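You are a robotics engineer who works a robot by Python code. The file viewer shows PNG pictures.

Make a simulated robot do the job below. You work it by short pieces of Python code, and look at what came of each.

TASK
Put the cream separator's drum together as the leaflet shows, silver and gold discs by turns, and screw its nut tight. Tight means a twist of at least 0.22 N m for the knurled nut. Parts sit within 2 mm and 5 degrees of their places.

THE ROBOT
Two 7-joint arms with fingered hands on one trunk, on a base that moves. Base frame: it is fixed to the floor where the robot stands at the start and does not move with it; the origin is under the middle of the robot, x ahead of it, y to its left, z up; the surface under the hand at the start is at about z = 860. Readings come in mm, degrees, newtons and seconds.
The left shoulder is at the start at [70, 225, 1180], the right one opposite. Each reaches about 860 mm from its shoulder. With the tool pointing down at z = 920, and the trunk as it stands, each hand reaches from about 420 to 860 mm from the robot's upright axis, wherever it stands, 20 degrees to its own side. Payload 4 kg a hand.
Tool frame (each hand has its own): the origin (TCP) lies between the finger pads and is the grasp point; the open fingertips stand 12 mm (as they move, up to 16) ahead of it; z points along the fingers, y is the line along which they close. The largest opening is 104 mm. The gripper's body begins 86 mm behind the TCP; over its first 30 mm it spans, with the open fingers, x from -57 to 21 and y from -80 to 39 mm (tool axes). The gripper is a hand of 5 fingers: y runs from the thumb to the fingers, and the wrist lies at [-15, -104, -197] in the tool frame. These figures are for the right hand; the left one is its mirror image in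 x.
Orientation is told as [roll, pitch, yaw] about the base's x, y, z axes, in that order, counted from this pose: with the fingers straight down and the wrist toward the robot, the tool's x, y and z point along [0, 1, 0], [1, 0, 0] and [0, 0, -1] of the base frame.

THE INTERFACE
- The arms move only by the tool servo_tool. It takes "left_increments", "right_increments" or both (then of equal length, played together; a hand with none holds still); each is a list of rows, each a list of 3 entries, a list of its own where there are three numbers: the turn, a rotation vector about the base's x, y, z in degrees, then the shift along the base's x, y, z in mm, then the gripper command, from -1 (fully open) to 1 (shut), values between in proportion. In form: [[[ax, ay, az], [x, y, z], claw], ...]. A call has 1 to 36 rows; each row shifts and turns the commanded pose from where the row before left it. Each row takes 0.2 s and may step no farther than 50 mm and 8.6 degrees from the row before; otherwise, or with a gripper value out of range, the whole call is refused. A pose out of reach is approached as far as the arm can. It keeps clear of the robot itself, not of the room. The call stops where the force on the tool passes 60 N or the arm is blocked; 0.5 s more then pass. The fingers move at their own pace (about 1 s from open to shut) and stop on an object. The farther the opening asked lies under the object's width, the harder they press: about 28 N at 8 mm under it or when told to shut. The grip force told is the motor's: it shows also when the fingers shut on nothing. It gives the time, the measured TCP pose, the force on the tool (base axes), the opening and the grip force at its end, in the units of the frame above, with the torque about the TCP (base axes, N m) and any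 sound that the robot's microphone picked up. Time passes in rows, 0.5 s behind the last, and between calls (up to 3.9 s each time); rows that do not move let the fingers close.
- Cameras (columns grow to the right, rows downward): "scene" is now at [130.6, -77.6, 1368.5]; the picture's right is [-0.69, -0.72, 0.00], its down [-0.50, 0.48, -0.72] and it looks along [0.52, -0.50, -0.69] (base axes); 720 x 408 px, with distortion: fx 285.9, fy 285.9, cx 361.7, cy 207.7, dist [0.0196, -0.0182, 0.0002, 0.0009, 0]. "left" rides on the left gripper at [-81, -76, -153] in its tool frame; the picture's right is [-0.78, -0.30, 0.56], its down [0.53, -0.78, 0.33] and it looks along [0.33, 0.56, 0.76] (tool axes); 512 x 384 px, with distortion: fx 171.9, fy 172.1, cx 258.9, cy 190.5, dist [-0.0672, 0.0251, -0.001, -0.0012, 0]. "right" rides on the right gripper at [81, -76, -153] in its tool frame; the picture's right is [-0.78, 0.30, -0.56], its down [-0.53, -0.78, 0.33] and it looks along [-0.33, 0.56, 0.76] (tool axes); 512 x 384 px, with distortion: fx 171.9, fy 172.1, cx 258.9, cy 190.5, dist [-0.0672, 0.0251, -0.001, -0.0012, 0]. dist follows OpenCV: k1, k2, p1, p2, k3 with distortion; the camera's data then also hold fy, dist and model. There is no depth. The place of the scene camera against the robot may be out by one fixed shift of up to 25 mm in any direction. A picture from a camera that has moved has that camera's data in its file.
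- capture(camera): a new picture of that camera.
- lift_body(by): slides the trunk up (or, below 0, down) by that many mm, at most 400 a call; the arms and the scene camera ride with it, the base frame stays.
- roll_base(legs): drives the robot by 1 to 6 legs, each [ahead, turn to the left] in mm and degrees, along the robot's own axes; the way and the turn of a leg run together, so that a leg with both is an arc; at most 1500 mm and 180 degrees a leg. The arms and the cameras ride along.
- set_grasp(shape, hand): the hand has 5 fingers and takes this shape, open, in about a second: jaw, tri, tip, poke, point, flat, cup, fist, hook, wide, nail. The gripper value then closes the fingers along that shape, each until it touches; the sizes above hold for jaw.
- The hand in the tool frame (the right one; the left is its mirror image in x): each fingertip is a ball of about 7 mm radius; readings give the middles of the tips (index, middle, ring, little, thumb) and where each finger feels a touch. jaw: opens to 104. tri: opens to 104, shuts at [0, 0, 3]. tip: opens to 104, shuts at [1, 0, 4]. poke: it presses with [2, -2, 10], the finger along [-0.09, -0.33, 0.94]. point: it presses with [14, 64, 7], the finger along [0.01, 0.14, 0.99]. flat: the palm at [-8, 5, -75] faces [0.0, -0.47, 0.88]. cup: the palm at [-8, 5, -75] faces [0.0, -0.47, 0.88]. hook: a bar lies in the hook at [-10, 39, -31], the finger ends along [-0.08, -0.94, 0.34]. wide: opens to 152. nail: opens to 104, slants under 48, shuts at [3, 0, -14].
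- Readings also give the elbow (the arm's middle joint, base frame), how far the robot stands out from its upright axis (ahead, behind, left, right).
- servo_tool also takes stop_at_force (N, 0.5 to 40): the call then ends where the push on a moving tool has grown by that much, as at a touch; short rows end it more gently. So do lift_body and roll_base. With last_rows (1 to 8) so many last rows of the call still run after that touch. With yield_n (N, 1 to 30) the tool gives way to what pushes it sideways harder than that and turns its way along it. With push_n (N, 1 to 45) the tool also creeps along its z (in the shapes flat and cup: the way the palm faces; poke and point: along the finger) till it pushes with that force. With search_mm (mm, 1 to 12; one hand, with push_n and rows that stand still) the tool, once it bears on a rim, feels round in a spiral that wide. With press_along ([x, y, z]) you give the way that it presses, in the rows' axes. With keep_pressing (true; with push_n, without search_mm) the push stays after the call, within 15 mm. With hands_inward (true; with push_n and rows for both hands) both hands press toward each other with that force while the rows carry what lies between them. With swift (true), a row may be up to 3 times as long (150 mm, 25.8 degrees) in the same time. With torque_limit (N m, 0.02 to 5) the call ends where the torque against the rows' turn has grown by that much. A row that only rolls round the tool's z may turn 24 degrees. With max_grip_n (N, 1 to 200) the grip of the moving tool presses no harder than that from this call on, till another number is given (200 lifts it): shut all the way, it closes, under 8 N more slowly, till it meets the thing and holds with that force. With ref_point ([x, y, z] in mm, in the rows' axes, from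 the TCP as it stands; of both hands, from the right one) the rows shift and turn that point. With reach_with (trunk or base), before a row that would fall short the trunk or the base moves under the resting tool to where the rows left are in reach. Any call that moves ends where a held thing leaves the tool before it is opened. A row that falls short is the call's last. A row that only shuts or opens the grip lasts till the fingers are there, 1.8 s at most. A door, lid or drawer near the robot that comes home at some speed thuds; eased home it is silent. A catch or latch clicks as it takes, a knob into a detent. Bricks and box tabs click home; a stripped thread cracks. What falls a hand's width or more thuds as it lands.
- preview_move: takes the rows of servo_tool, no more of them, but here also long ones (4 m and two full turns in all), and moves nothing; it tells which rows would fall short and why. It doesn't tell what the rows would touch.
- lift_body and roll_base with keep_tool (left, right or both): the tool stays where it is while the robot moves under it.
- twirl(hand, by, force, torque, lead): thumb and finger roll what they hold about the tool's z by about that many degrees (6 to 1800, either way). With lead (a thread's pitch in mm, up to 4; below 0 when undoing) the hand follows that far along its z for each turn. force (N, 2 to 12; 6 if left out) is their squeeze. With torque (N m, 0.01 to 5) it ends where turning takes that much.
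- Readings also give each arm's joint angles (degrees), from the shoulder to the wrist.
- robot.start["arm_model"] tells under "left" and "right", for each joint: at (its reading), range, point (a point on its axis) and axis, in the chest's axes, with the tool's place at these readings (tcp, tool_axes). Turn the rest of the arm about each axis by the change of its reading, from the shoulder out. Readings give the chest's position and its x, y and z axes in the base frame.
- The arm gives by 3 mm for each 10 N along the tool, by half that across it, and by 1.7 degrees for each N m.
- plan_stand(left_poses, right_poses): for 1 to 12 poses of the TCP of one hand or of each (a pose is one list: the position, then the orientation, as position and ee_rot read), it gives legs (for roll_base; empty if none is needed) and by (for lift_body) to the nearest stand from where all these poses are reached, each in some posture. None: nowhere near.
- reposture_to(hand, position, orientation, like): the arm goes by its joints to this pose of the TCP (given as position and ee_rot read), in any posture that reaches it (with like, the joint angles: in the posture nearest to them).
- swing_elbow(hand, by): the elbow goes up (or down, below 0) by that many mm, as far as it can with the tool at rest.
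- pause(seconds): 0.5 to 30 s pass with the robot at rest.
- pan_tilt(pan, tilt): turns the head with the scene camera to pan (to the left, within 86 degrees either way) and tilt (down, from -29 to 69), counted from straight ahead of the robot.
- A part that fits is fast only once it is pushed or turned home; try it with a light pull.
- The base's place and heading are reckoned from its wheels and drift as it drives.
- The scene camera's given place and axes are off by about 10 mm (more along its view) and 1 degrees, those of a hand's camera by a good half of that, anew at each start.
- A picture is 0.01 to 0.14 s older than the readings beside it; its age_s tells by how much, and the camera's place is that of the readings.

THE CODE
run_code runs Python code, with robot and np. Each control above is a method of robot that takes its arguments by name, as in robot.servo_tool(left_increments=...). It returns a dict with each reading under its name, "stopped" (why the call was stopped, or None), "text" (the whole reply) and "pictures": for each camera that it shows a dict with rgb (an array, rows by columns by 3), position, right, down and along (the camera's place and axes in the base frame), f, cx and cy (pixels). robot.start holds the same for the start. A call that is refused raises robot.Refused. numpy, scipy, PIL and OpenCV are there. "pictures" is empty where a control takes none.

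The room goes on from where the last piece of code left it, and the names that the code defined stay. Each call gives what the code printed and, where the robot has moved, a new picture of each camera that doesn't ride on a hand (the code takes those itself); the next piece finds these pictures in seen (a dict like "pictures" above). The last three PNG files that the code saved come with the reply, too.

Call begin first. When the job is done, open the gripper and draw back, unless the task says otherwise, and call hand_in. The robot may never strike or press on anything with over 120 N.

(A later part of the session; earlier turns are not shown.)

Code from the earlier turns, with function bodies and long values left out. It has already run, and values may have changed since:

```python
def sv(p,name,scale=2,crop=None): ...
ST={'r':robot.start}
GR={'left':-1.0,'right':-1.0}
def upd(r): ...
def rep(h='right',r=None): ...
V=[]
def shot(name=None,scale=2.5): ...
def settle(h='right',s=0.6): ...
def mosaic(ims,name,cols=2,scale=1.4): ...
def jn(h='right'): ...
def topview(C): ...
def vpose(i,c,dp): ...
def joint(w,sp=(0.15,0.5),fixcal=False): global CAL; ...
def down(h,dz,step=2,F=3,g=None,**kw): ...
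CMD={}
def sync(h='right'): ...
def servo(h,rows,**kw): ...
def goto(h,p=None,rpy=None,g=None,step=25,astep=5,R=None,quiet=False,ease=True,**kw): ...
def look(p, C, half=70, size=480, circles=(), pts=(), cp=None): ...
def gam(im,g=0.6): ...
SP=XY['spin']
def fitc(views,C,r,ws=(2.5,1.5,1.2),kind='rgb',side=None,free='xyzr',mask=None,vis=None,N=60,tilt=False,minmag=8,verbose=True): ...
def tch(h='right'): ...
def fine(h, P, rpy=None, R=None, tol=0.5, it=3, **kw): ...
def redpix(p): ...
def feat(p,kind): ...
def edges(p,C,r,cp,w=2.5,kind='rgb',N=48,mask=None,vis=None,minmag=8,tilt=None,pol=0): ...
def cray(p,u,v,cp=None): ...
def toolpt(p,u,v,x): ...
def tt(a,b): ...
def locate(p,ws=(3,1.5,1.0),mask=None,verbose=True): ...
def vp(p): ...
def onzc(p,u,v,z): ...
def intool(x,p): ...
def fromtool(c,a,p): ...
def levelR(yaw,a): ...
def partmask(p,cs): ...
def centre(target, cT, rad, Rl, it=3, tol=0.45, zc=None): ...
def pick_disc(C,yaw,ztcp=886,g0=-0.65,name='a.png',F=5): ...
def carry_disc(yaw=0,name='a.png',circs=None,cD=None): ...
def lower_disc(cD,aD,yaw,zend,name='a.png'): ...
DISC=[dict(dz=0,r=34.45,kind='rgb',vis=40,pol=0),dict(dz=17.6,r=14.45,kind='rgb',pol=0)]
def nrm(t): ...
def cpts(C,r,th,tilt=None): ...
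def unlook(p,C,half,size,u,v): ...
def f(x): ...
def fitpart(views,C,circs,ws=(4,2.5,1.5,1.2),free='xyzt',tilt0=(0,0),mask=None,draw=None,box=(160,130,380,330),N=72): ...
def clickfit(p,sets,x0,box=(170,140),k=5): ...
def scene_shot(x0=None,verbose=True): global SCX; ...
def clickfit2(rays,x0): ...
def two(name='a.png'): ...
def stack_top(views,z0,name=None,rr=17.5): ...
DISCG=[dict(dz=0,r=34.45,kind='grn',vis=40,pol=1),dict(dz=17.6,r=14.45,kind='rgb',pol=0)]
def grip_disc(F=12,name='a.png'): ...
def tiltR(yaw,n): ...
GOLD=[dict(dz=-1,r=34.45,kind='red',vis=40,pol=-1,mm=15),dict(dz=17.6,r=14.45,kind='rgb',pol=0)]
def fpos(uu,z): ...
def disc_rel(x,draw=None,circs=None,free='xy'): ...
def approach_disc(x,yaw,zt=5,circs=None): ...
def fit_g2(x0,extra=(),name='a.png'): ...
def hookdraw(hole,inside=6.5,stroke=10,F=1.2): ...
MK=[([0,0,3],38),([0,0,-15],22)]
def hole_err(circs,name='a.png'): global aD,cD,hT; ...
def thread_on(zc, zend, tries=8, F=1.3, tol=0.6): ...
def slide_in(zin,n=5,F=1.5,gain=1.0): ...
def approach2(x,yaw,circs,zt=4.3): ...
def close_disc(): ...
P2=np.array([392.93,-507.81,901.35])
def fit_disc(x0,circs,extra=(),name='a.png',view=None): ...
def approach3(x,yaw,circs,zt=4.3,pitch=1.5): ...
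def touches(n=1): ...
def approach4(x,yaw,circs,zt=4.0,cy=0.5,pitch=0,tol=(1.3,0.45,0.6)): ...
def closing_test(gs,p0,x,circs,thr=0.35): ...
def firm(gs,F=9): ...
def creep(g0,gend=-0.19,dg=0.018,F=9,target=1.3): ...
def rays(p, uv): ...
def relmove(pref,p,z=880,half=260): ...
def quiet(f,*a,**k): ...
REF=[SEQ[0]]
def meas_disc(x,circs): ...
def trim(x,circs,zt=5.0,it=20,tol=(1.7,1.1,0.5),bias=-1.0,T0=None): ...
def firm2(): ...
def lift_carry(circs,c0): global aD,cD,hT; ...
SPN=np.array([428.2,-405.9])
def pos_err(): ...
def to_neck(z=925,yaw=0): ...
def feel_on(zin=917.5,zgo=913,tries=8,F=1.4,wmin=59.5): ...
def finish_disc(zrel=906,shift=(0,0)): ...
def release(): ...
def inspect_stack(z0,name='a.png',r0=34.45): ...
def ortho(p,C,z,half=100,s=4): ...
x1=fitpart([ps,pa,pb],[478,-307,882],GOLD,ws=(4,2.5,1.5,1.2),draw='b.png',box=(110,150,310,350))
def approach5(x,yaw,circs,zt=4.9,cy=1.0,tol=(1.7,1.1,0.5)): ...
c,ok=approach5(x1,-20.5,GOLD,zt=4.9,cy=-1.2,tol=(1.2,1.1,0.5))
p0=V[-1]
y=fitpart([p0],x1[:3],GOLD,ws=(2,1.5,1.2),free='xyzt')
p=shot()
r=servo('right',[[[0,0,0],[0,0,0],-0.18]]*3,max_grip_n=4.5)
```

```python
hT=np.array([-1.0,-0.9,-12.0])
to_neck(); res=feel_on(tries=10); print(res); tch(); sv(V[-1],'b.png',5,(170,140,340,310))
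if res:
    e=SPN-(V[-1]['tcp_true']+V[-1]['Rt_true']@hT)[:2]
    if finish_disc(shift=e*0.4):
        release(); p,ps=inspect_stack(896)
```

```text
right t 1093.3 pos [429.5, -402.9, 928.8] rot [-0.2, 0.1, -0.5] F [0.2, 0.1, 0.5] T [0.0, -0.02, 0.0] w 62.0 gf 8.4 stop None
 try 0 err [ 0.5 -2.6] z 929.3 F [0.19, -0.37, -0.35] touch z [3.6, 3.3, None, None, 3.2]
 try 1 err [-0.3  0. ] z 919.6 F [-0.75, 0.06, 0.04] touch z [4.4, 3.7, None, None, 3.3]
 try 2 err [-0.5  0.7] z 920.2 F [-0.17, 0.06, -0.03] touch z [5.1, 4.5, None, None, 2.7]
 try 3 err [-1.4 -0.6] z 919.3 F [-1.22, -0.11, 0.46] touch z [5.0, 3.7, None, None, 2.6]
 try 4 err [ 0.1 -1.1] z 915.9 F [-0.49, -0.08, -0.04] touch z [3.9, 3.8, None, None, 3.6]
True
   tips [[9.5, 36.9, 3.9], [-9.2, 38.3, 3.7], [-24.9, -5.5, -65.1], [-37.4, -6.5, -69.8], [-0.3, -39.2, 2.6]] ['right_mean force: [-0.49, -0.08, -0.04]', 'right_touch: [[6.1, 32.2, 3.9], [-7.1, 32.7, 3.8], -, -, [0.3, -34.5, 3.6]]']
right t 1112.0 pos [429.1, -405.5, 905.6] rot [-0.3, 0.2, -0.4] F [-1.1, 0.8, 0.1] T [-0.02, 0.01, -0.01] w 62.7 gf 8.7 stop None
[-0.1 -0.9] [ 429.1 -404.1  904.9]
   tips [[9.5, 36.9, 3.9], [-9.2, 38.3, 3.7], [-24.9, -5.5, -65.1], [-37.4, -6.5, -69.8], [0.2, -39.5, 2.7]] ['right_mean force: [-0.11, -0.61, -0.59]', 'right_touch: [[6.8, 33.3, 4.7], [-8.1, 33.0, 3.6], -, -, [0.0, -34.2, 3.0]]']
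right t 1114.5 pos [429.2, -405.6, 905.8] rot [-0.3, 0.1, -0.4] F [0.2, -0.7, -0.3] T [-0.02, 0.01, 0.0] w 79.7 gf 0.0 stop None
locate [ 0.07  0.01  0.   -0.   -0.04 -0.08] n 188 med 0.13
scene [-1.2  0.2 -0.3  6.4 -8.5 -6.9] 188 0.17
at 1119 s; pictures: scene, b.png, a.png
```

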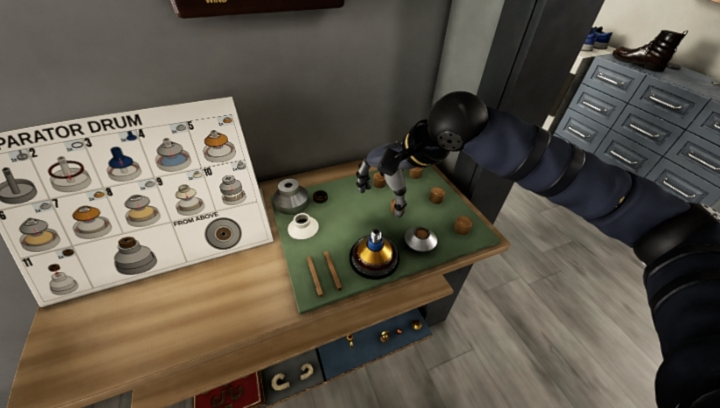

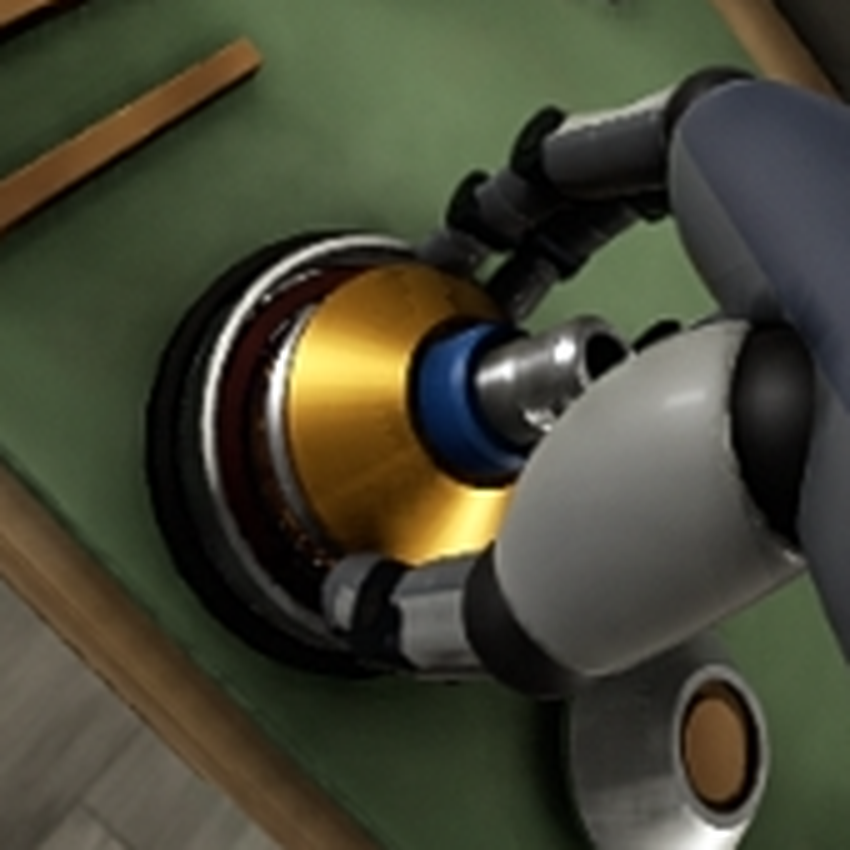

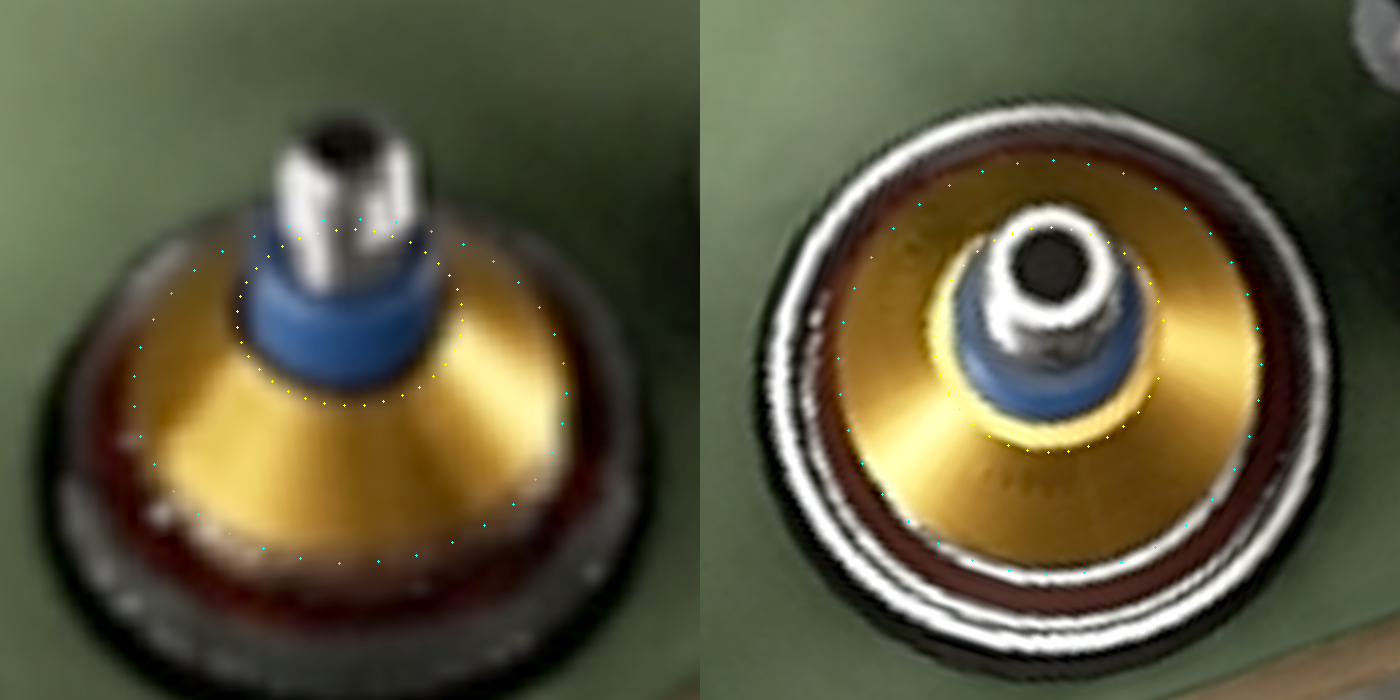

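```python
goto('right',[415,-545,985],[0,0,-5],g=-0.65,step=18,quiet=True)
y2,hole2=fit_disc(np.r_[393.5,-508,883.7,0,0],DISCG,[p],name='b.png')
x2=np.r_[y2[:2],883.7,0,0]
c,ok=approach5(x2,-10,DISCG,zt=5.0,cy=1.0); print(c,ok)
if ok:
    p0=V[-1]; y=fitpart([p0],x2[:3],DISCG,ws=(2,1.5,1.2),free='xyt'); print(intool(y,p0))
    r=creep(-0.55,gend=-0.2,dg=0.018,F=3,target=0.9); print(touches(4)); tch()
    p=shot(); mosaic([gam(q['rgb'][170:290,210:310],.75) for q in (p0,p)],'a.png',2,7)
```

```text
part [ 394.8 -509.8  881.6] rel axis [ -34.3 -104.2] tilt [-0.8 -2.2] n 298 med 0.21
hole [2.2, -1.3, -2.2] tilt 2.4 az 69.0
right t 1131.1 pos [395.9, -509.6, 889.7] rot [0.0, -0.2, -9.9] F [0.2, -1.3, -0.5] T [0.01, 0.05, 0.03] w 87.4 gf 0.0 stop None
   q [41.4, 74.8, -53.2, 121.3, 52.3, -56.1, 39.1] elbow [-7.5, -604.1, 1106.1] chest [54.4, -47.4, 1176.9]
locate [ 0.06  0.08  0.01  0.61 -0.29  0.69] n 112 med 0.19
  in tool [ 1.1 -1.7  6.8] e [ 0.6 -2.7  1.8] read z 889.8
  in tool [1.8 1.6 4.7] e [ 1.3  0.6 -0.3] read z 888.0
   tips [[8.1, 47.0, 4.6], [-8.0, 46.3, 4.0], [-25.5, -7.3, -55.1], [-36.4, -8.3, -62.3], [-0.1, -47.8, 2.8]] ['right_mean force: [0.22, 0.15, -0.09]']
[1.82605119 1.63089376 4.68228173] True
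part [ 395.  -508.6  883.7] rel axis [ -34.2 -103.1] tilt [-0.1 -0.7] n 89 med 0.1
(array([1.63284174, 1.65061583, 4.68215978]), array([ 1.32293052e-02, -2.31967672e-04, -9.99912462e-01]))
-0.262 65.6 0.0 [None, None, None, None, [0.3, -33.7, 2.6]] None
-0.244 65.6 0.0 [None, None, None, None, [0.1, -33.8, 3.7]] None
-0.226 65.0 0.1 [None, None, None, None, [0.6, -33.7, 3.0]] None
-0.208 63.2 1.9 [[8.2, 33.0, 4.2], [-7.1, 32.6, 3.0], None, None, [-0.2, -33.9, 3.2]] None
[[  8.4  33.3   3.8]
 [ -7.   31.8   4.1]
 [  0.  -33.8   2.9]]
   tips [[7.8, 39.3, 3.5], [-8.9, 37.0, 3.7], [-25.2, -6.8, -58.6], [-37.1, -7.6, -63.2], [-0.9, -40.1, 3.0]] ['right_mean force: [0.06, 0.06, 0.19]', 'right_touch: [[7.6, 33.3, 4.0], [-6.9, 31.4, 4.0], -, -, [-0.8, -33.3, 3.3]]']
at 1151 s; pictures: scene, b.png, a.png
```

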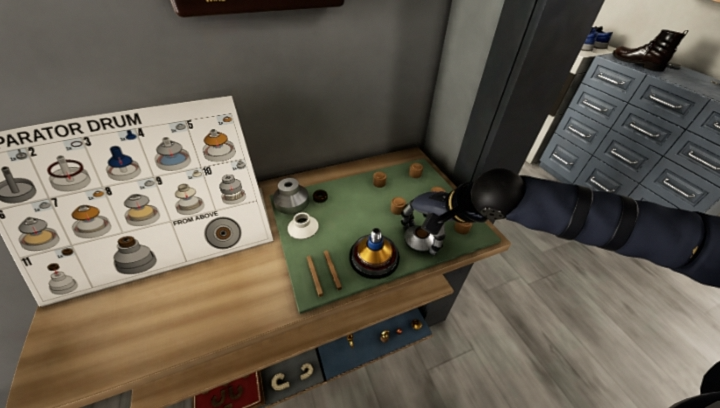

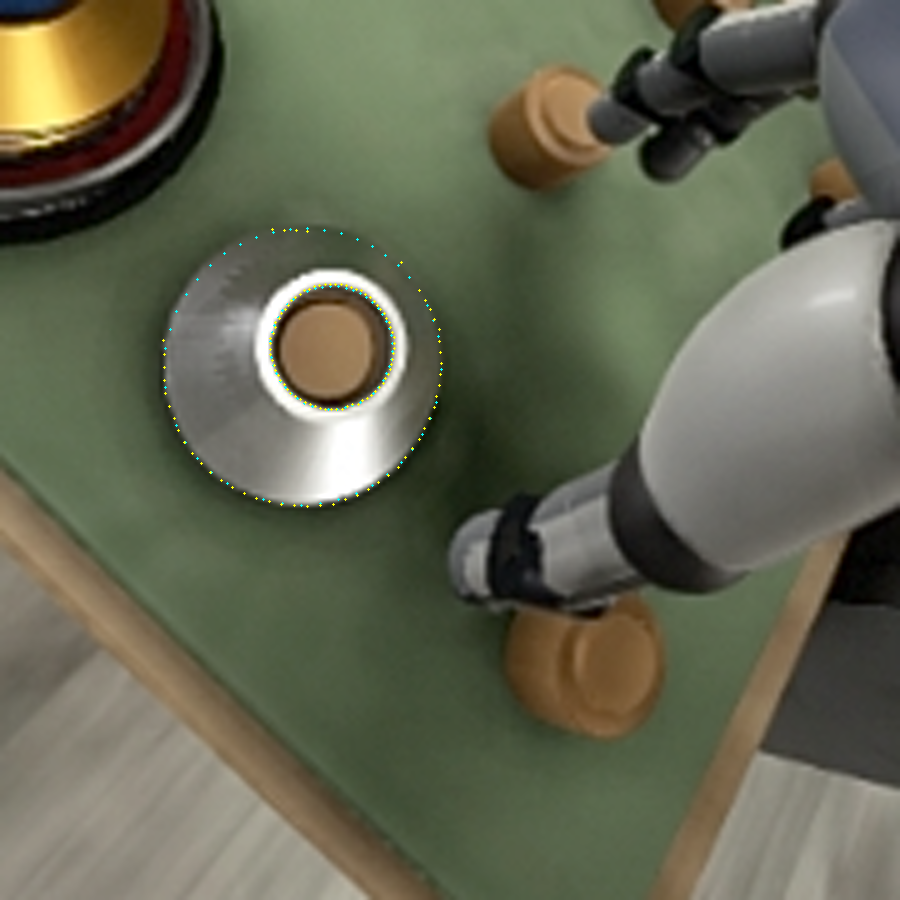

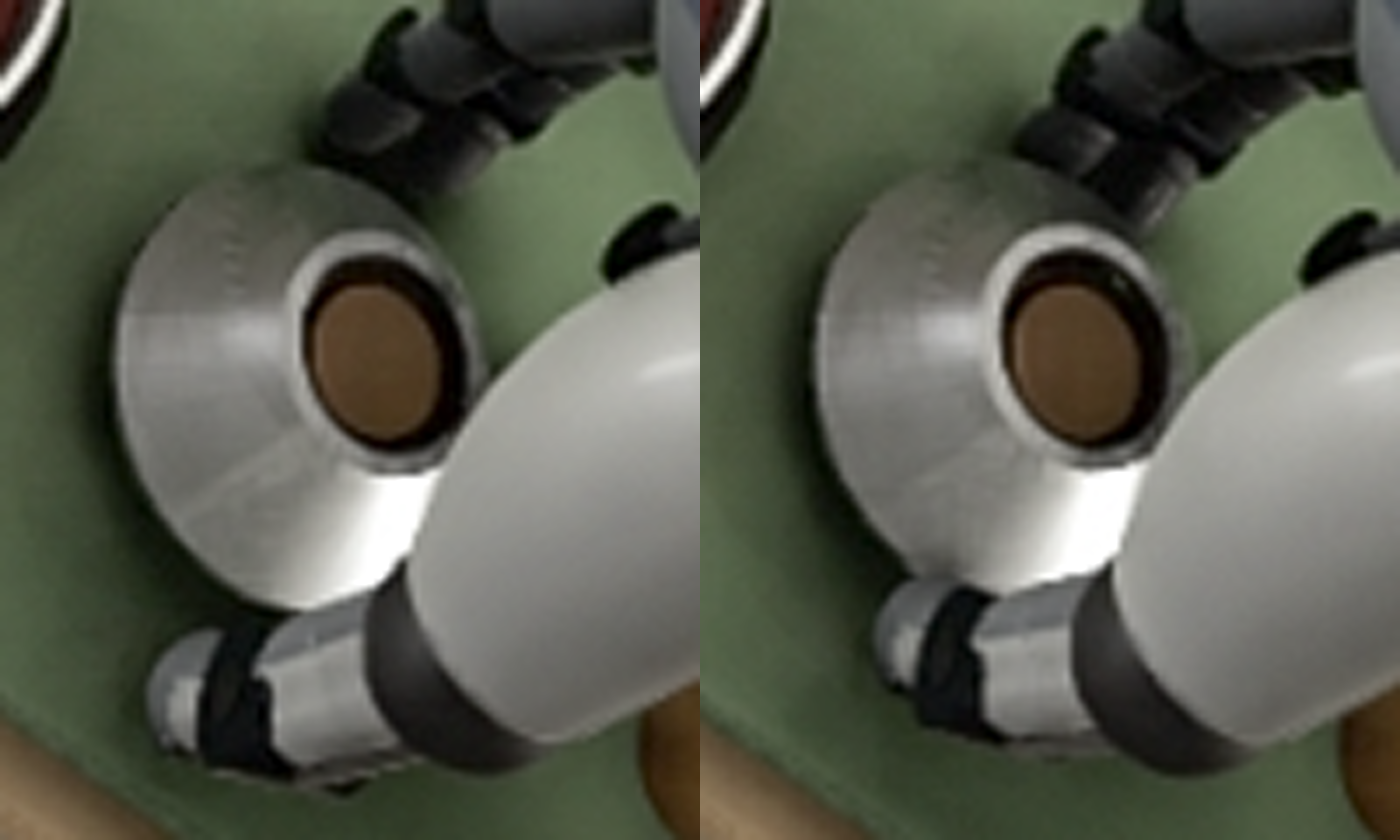

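```python
r=servo('right',[[[0,0,0],[0,0,0],-0.145]]*3,max_grip_n=4.5); print(r['right_gripper_width'],r['right_gripper_force'],r.get('right_touch'))
ok=r['right_gripper_width']>60
for g,F in ((-0.08,6.5),(-0.015,8.5)):
    if not ok: break
    r=servo('right',[[[0,0,0],[0,0,0],g]]*3,max_grip_n=F); print(g,r['right_gripper_width'],r['right_gripper_force'],r.get('right_touch'),r['stopped'])
    ok=r['right_gripper_width']>59.5 and not r['stopped']
if ok: print(lift_carry(DISC,[0.7,0,4.4]))
```

```text
61.7 4.8 [[8.0, 33.1, 3.9], [-6.8, 31.9, 3.0], None, None, [0.0, -33.0, 3.3]]
-0.08 61.3 6.1 [[8.3, 33.0, 4.0], [-7.7, 31.9, 2.5], None, None, [-1.2, -33.8, 3.4]] None
-0.015 60.4 8.4 [[8.5, 32.1, 4.2], [-7.3, 32.2, 2.9], None, None, [0.2, -32.6, 3.4]] None
right t 1154.2 pos [394.3, -508.4, 888.1] rot [0.0, -0.2, -10.0] F [-0.2, 0.9, 0.2] T [0.0, -0.03, -0.01] w 54.1 gf 0.1 stop stopped in row 4 (right hand): the held thing left the tool; the commanded pose is now the measured one
   tips [[7.6, 33.5, 4.4], [-8.9, 33.4, 3.1], [-25.2, -6.7, -56.1], [-35.9, -9.6, -61.7], [0.0, -36.4, 3.5]] []
False
at 1154 s; pictures: scene
```

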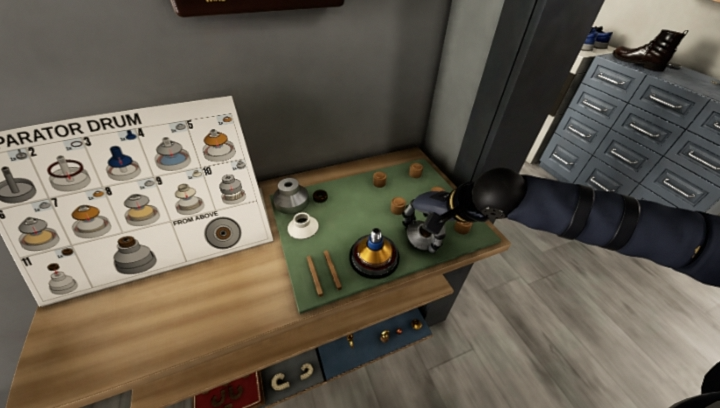

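```python
print([l for l in ST['r']['text'].split('\n') if 'sound' in l.lower() or 'heard' in l.lower()])
settle(); rep(); tch(); p=shot(); locate(p); ps=scene_shot()
sv(p,'a.png',5,(170,130,360,320))
mosaic([gam(look(q,[*P2[:2],890],60,700),.75) for q in (ps,p)],'b.png',2,1)
```

```text
[]
right t 1154.8 pos [394.3, -508.2, 888.0] rot [0.0, -0.2, -10.0] F [-0.7, 0.5, -0.9] T [-0.02, 0.0, -0.02] w 53.8 gf 0.1 stop None
   tips [[8.2, 33.0, 3.6], [-8.9, 33.4, 3.1], [-25.2, -6.7, -56.1], [-35.9, -9.6, -61.7], [-0.1, -35.0, 3.3]] ['right_mean force: [-0.21, -0.05, 0.04]']
locate [-0.04  0.09 -0.04  0.04  0.55 -0.11] n 111 med 0.16
scene [-1.1  0.2 -0.4  3.9 -8.2 -4.2] 181 0.19
at 1155 s; pictures: scene, a.png, b.png
```

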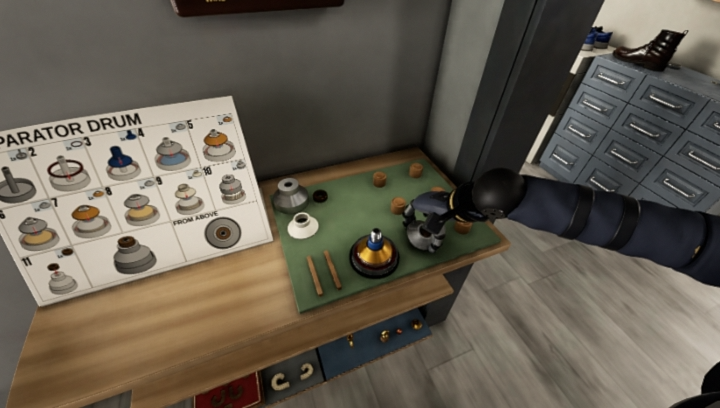

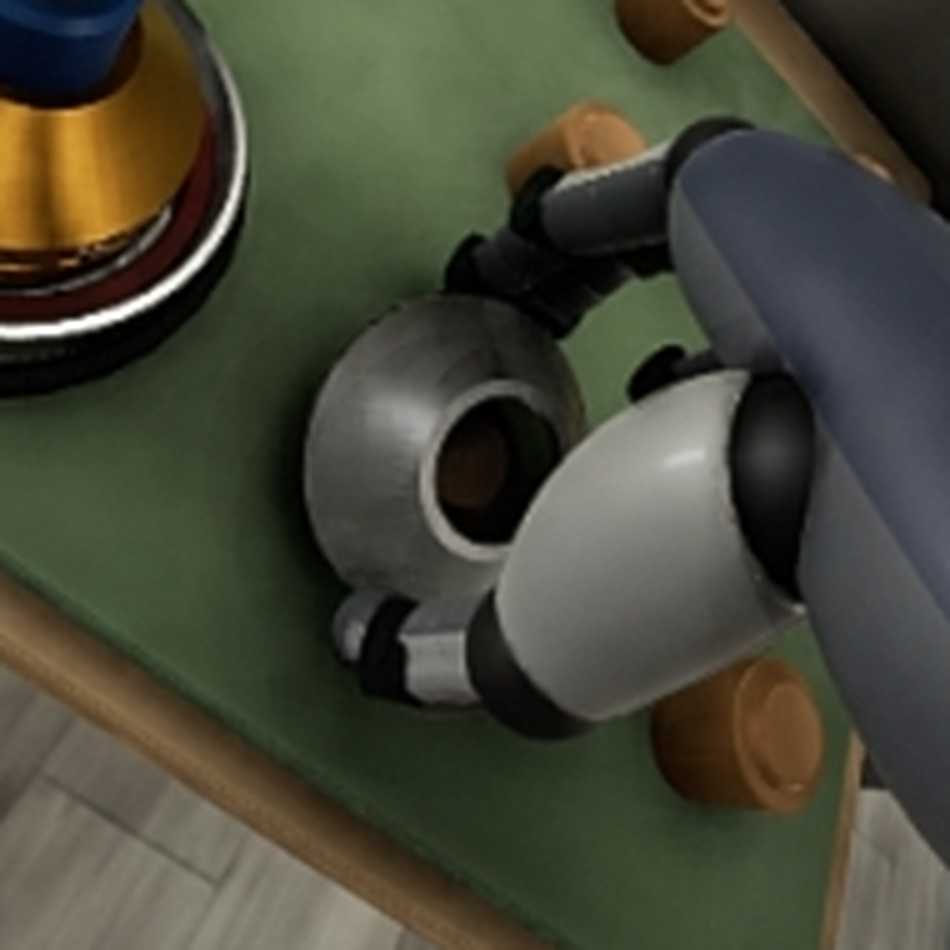

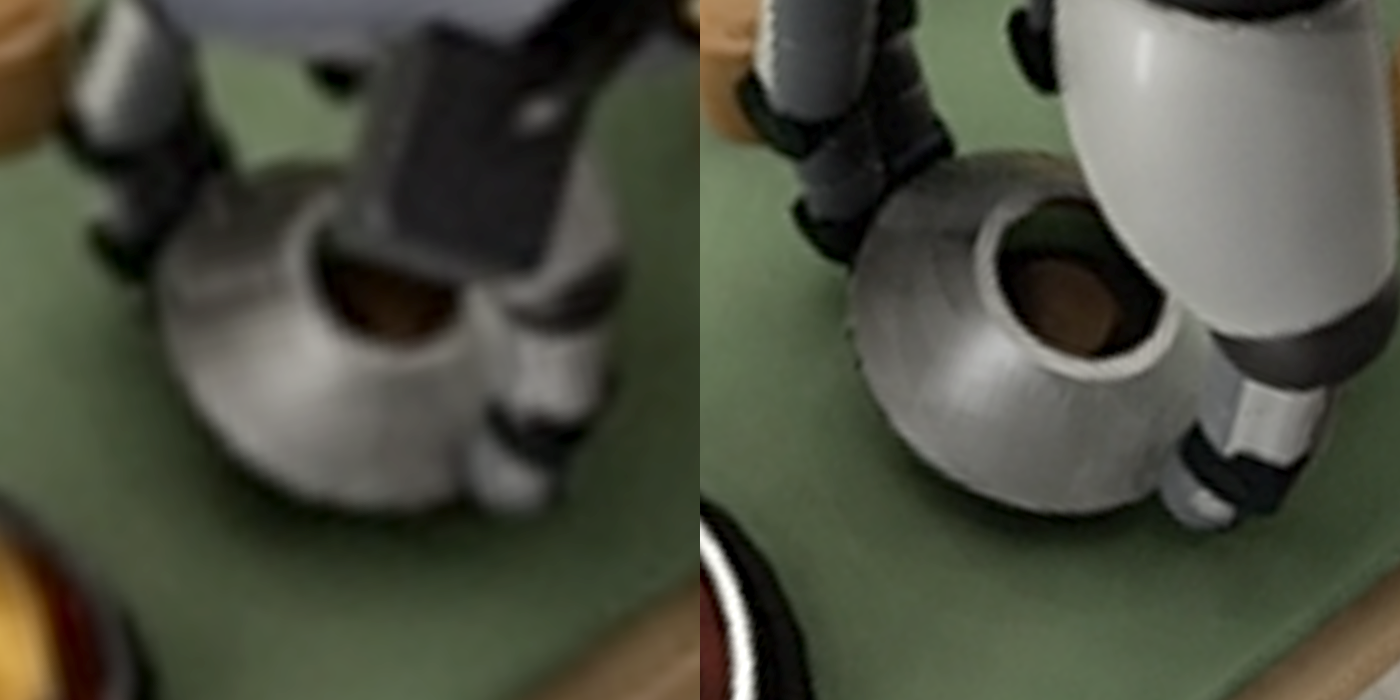

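```python
for g in (-0.08,-0.14,-0.2,-0.26,-0.32):
    r=servo('right',[[[0,0,0],[0,0,0],g]]*3,max_grip_n=3); print(g,r['right_gripper_width'],r['right_gripper_force'],r.get('right_touch'),r['stopped'])
servo('right',[[[0,0,0],[0,0,0],g] for g in (-0.4,-0.5,-0.55,-0.55)])
settle(); p=shot(); locate(p); ps=scene_shot()
y2=fitpart([ps,p],[393,-508,884],DISCG,ws=(4,3,2,1.5,1.2),tilt0=(0,0),draw='a.png',box=(180,130,360,310))
n=nrm(y2[3:]); print('hole',(y2[:3]+17.6*n-P2).round(1),n)
mosaic([gam(look(q,[*P2[:2],890],60,700),.75) for q in (ps,p)],'b.png',2,1)
```

```text
-0.08 56.8 0.0 None None
-0.14 59.9 0.1 None None
-0.2 63.9 0.1 None None
-0.26 66.9 0.0 None None
-0.32 69.3 0.1 None None
locate [-0.02  0.09 -0.04 -0.16  0.47 -0.18] n 100 med 0.15
scene [-1.1  0.2 -0.4  3.8 -8.1 -4.1] 178 0.19
part [ 395.5 -513.7  879.5] rel axis [ -33.7 -108.2] tilt [2.7 4.6] n 144 med 0.34
hole [ 1.7 -7.3 -4.4] [-0.04640343 -0.07927431  0.99577222]
at 1161 s; pictures: scene, a.png, b.png
```

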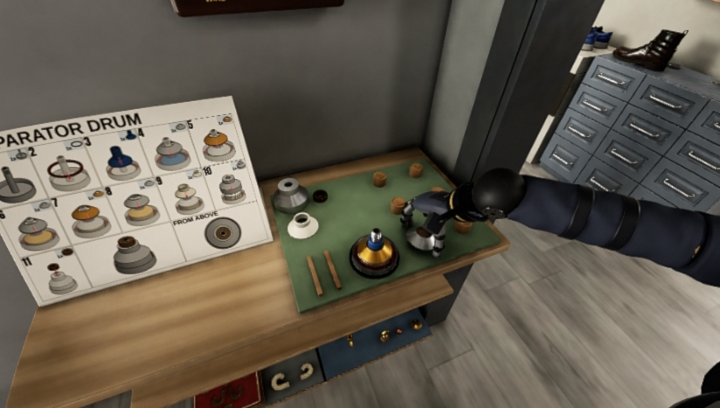

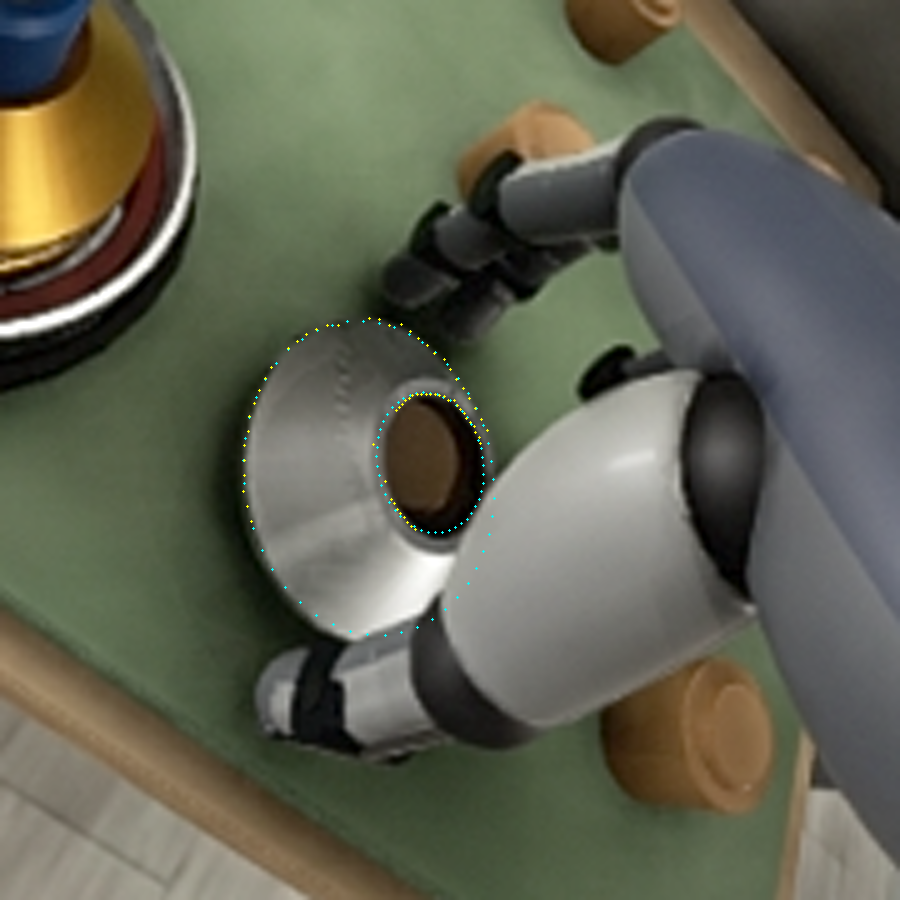

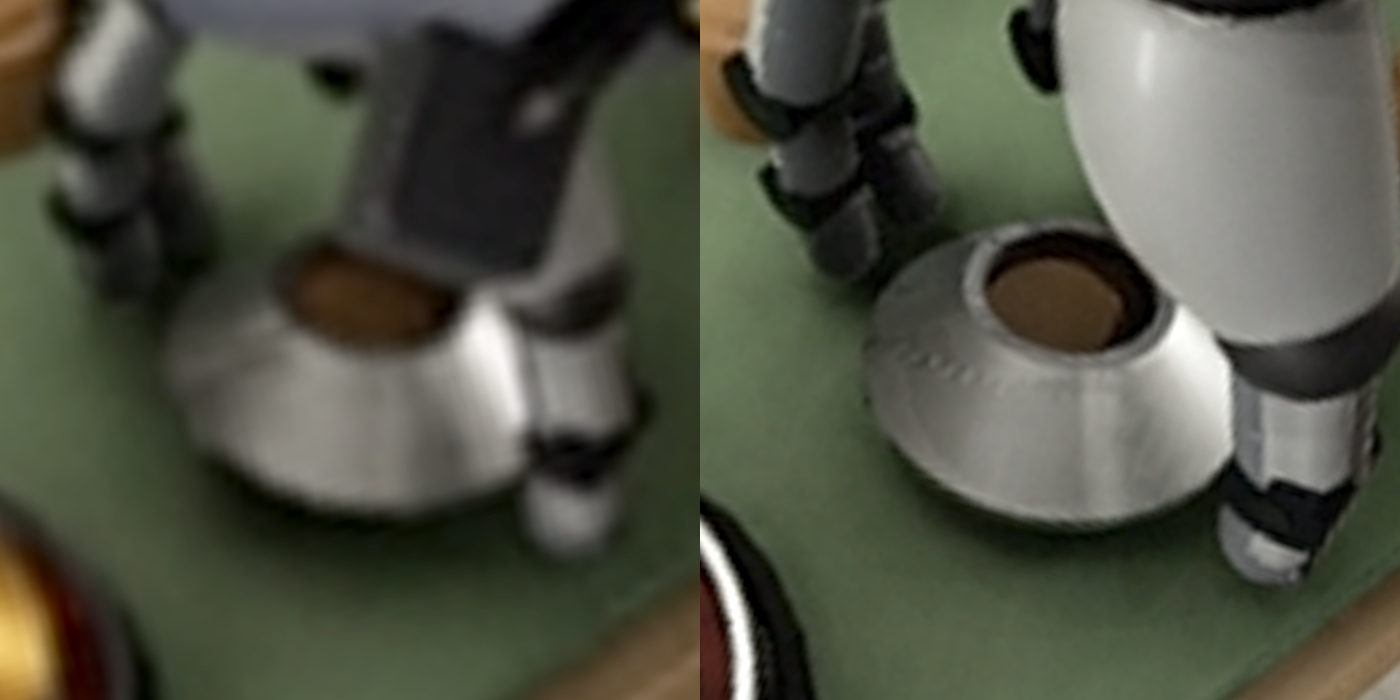

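```python
pc=p
P=CMD['right'][0]
goto('right',P+[0,0,8],step=3,stop_at_force=2,quiet=True); goto('right',[P[0],P[1],930],step=10,quiet=True); settle(); pd=shot(); locate(pd)
goto('right',[P[0],P[1],955],step=10,quiet=True)
goto('right',[435,-565,955],[0,0,-5],step=15,quiet=True); settle(); pe=shot(); locate(pe); ps=scene_shot()
y2=fitpart([ps,pc,pd,pe],[393,-511,884],DISCG,ws=(3,2,1.5,1.2),tilt0=(0.03,0.1),draw='a.png',box=(130,170,310,350))
n=nrm(y2[3:]); print('hole',(y2[:3]+17.6*n-P2).round(1),n)
y2b=fitpart([ps,pc,pd,pe],y2[:3],DISC,ws=(1.5,1.2),tilt0=y2[3:]); jn()
```

```text
locate [-0.02  0.09  0.07 -0.43  0.37  0.29] n 156 med 0.16
locate [-0.04  0.13  0.09  1.17  0.72  0.19] n 186 med 0.12
scene [ -1.1   0.3  -0.2   5.1 -10.1  -4.2] 179 0.18
part [ 393.1 -510.5  884.2] rel axis [ -36.1 -105. ] tilt [1.9 8.4] n 405 med 0.18
hole [-0.5 -5.3  0.2] [-0.03339042 -0.1458055   0.98874963]
part [ 393.3 -510.6  883.9] rel axis [ -35.9 -105.1] tilt [2. 9.] n 399 med 0.17
   q [51.2, 70.6, -47.4, 107.4, 69.9, -62.8, 16.8] elbow [22.3, -604.9, 1110.1] chest [54.5, -47.4, 1176.9]
at 1169 s; pictures: scene, a.png
```

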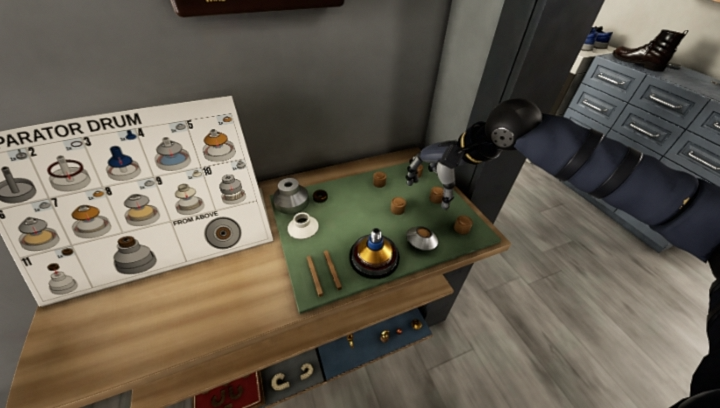

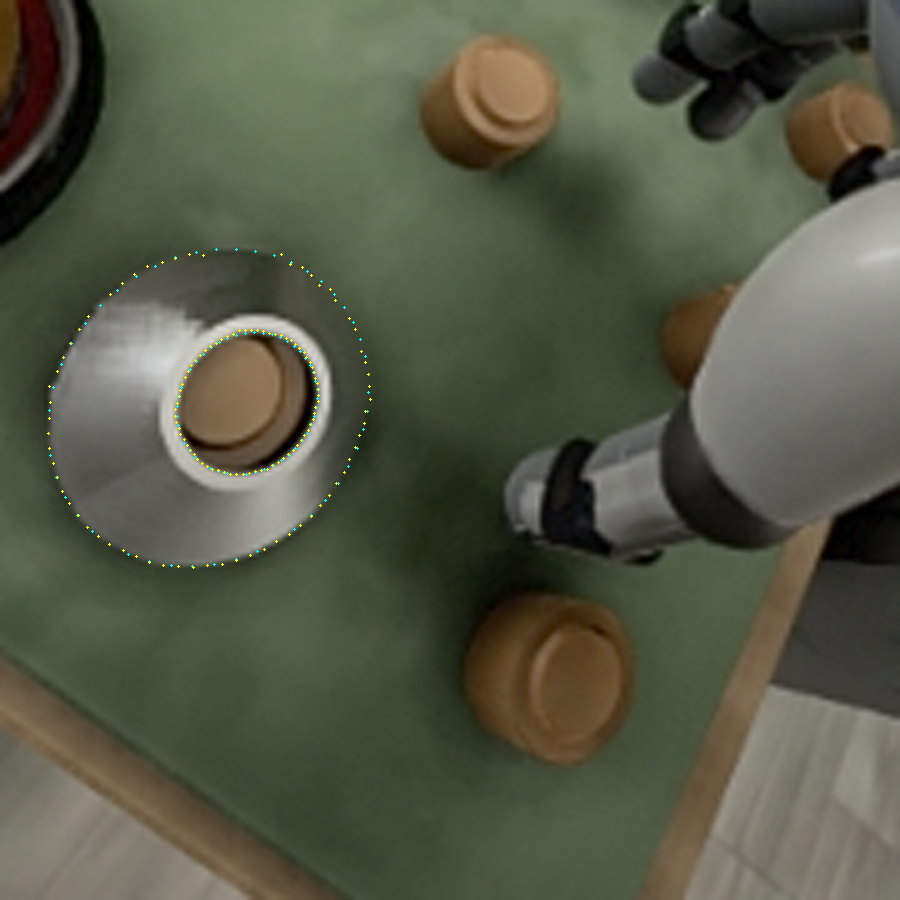

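```python
x2=np.r_[(y2[:3]+y2b[:3])/2,(y2[3:]+y2b[3:])/2]
c,ok=approach5(x2,-13,DISCG,zt=5.3,cy=1.2,tol=(1.5,1.0,0.45)); print(c,ok)
if ok:
    p0=V[-1]; y=fitpart([p0],x2[:3],DISCG,ws=(2,1.5,1.2),tilt0=x2[3:],free='xyt',draw='b.png',box=(180,130,360,310)); print(intool(y,p0))
    r=creep(-0.55,gend=-0.2,dg=0.018,F=3,target=0.9); print(touches(4)); tch()
    p=shot(); mosaic([gam(q['rgb'][170:290,210:310],.75) for q in (p0,p)],'a.png',2,7)
```

```text
right t 1176.2 pos [393.0, -513.0, 892.9] rot [8.7, 0.1, -12.7] F [-0.2, 0.1, -0.2] T [0.02, 0.01, 0.02] w 87.5 gf 0.1 stop None
   q [37.9, 77.5, -49.9, 118.5, 61.6, -49.5, 38.2] elbow [-22.0, -600.3, 1117.1] chest [54.5, -47.4, 1176.9]
locate [ 0.06  0.09  0.06  1.04 -0.27  0.53] n 127 med 0.15
  in tool [ 1.2 -1.5  9.7] e [ 0.7 -2.7  4.4] read z 892.9
  in tool [1.7 2.  4.4] e [ 1.2  0.8 -0.9] read z 887.6
  in tool [0.3 0.6 6. ] e [-0.2 -0.6  0.7] read z 889.2
  in tool [-0.6  1.1  5.3] e [-1.1 -0.1  0. ] read z 888.6
   tips [[9.1, 46.9, 4.6], [-8.8, 46.5, 3.5], [-25.0, -7.4, -54.7], [-35.5, -7.4, -62.0], [0.6, -48.7, 3.6]] ['right_mean force: [-0.11, 0.15, -0.17]']
[-0.55791559  1.0569644   5.32798698] True
part [ 393.4 -510.4  884. ] rel axis [ -35.8 -104.9] tilt [2.1 7.9] n 91 med 0.15
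(array([-0.76993223,  1.12512493,  5.29538422]), array([ 0.00885163, -0.00972177, -0.99991356]))
-0.28 66.2 0.1 [[8.2, 33.9, 3.4], None, None, None, None] None
-0.262 66.3 0.1 [[7.7, 34.2, 4.2], None, None, None, None] None
-0.244 65.7 0.1 [[8.4, 34.4, 4.3], None, None, None, None] None
-0.226 65.1 0.0 [[7.9, 32.6, 4.3], None, None, None, [-0.8, -33.0, 3.4]] None
-0.208 63.4 2.2 [[9.1, 31.8, 3.4], [-7.1, 33.4, 4.1], None, None, [-0.4, -32.7, 2.4]] None
[[  9.3  32.8   4.1]
 [ -7.   31.9   3.9]
 [ -0.3 -33.    2.7]]
   tips [[8.9, 39.6, 4.2], [-9.1, 38.3, 4.0], [-25.4, -6.0, -58.1], [-35.9, -7.0, -63.8], [-0.1, -40.0, 2.9]] ['right_mean force: [0.63, -0.19, 0.06]', 'right_touch: [[9.2, 32.8, 3.4], [-7.5, 31.3, 4.0], -, -, [0.2, -32.7, 2.8]]']
at 1198 s; pictures: scene, b.png, a.png
```

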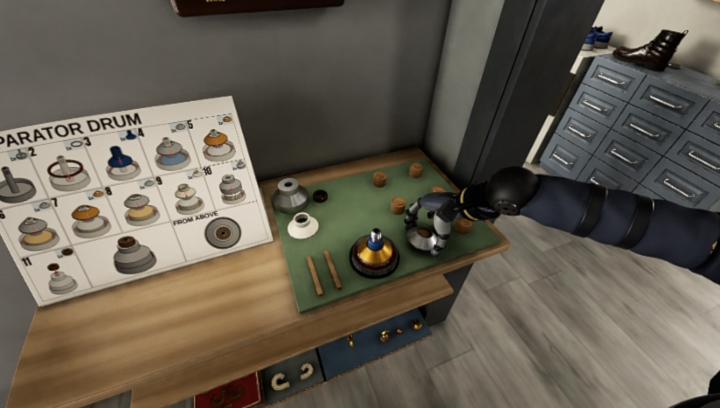

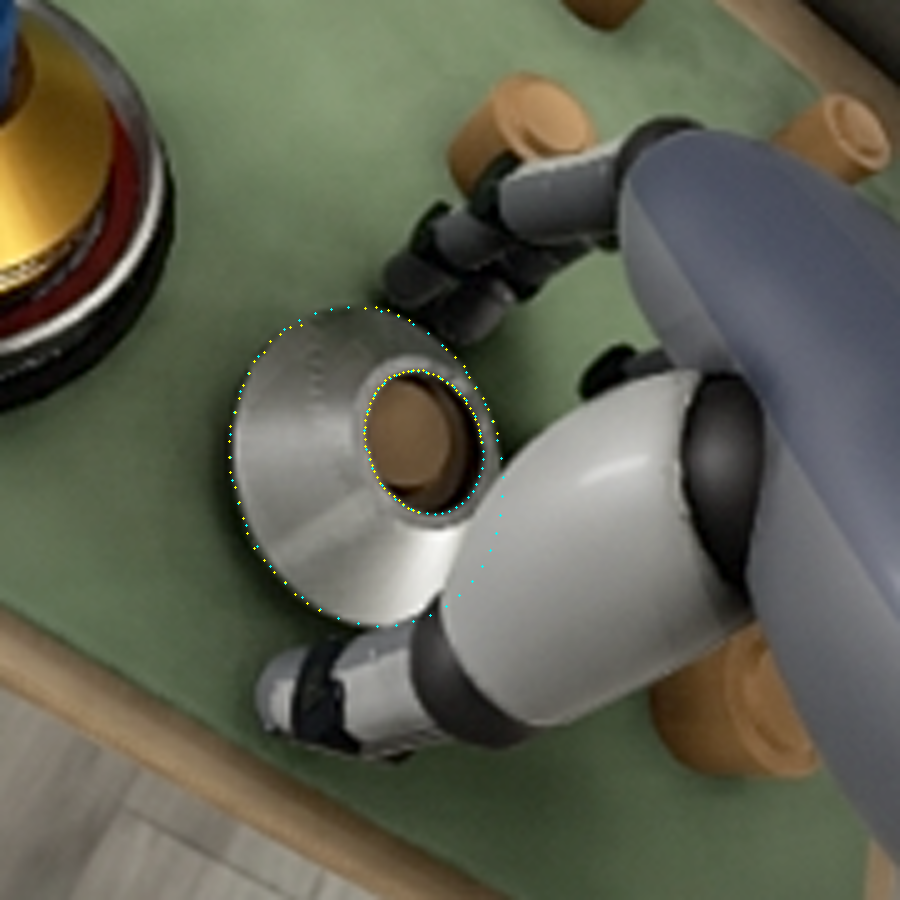

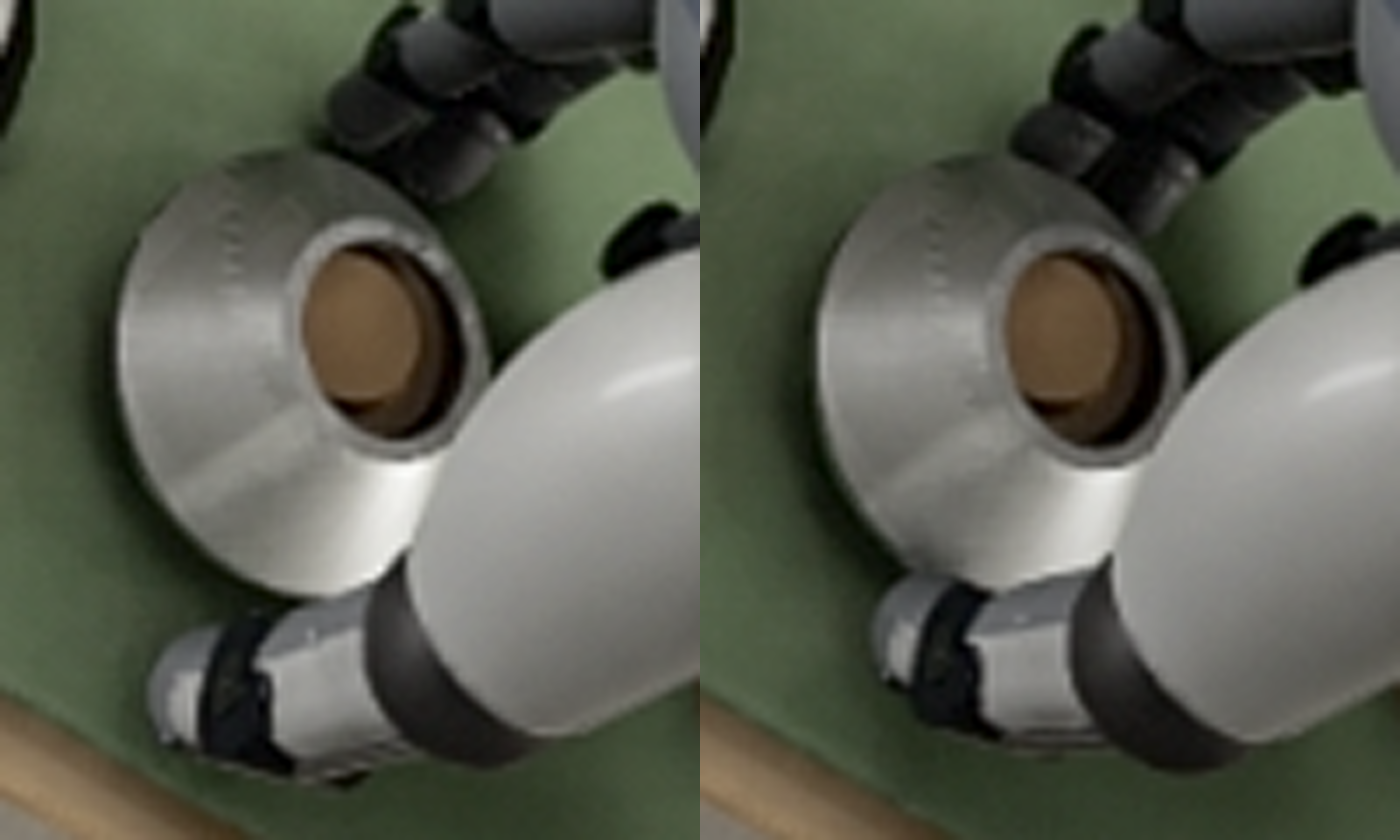

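```python
ok=True
for g,F in ((-0.145,4.5),(-0.08,7.0)):
    r=servo('right',[[[0,0,0],[0,0,0],g]]*3,max_grip_n=F); print(g,r['right_gripper_width'],r['right_gripper_force'],r.get('right_touch'),r['stopped'])
    ok=r['right_gripper_width']>59.5 and not r['stopped']
    if not ok: break
if ok:
    print(touches(3)); G=GR['right']
    r=servo('right',[[[0,0,0],[0,-0.5,4],G]]*2+[[[0,0,0],[0,0,5],G]]*5); rep(); tch()
    if r['right_gripper_width']>59.5 and not r['stopped']:
        P=CMD['right'][0]
        goto('right',[P[0],P[1],975],[0,0,-10],step=10,astep=2,quiet=True)
        goto('right',[*SP,975],[0,0,0],step=18,astep=4); settle(); tch(); jn(); print(touches(3))
        p=shot(); locate(p,mask=partmask(p,MK)); sv(p,'a.png',5,(150,130,360,310))
```

```text
-0.145 62.3 4.4 [[9.3, 32.7, 4.0], [-7.3, 32.0, 3.9], None, None, [0.8, -34.7, 2.8]] None
-0.08 62.0 6.4 [[8.2, 33.3, 4.0], [-6.7, 31.9, 2.8], None, None, [1.0, -34.2, 3.3]] None
[[  7.6  33.1   4.1]
 [ -7.1  32.5   3.2]
 [  0.9 -33.3   3.1]]
right t 1202.7 pos [390.3, -512.4, 921.2] rot [8.7, 0.1, -12.7] F [0.3, -0.2, -0.3] T [0.02, 0.0, 0.0] w 60.6 gf 7.3 stop None
   tips [[8.0, 38.1, 4.1], [-9.1, 37.8, 4.3], [-25.5, -4.2, -65.4], [-37.6, -5.5, -70.4], [0.0, -38.6, 3.7]] ['right_touch: [[7.1, 32.5, 3.6], [-6.4, 33.4, 3.9], -, -, [0.1, -33.2, 3.3]]']
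right t 1207.8 pos [427.8, -407.0, 975.8] rot [0.0, 0.0, -0.2] F [-0.7, -0.2, 0.3] T [0.01, 0.03, 0.0] w 60.6 gf 7.1 stop None
   tips [[8.0, 38.1, 4.1], [-9.1, 37.8, 4.3], [-25.5, -4.2, -65.4], [-37.6, -5.5, -70.4], [0.0, -38.6, 3.7]] ['right_mean force: [0.04, -0.17, -0.2]', 'right_touch: [[7.7, 33.5, 3.2], [-7.2, 33.0, 3.7], -, -, [0.0, -33.2, 2.9]]']
   q [55.1, 59.3, -50.1, 127.7, 58.4, -78.2, 38.8] elbow [81.9, -592.5, 1083.0] chest [53.5, -47.2, 1177.7]
[[  7.8  33.3   4.1]
 [ -6.8  32.8   3.8]
 [  0.2 -32.9   2.8]]
locate [-0.01 -0.06 -0.1   0.59 -0.32  0.25] n 149 med 0.15
at 1210 s; pictures: scene, a.png
```

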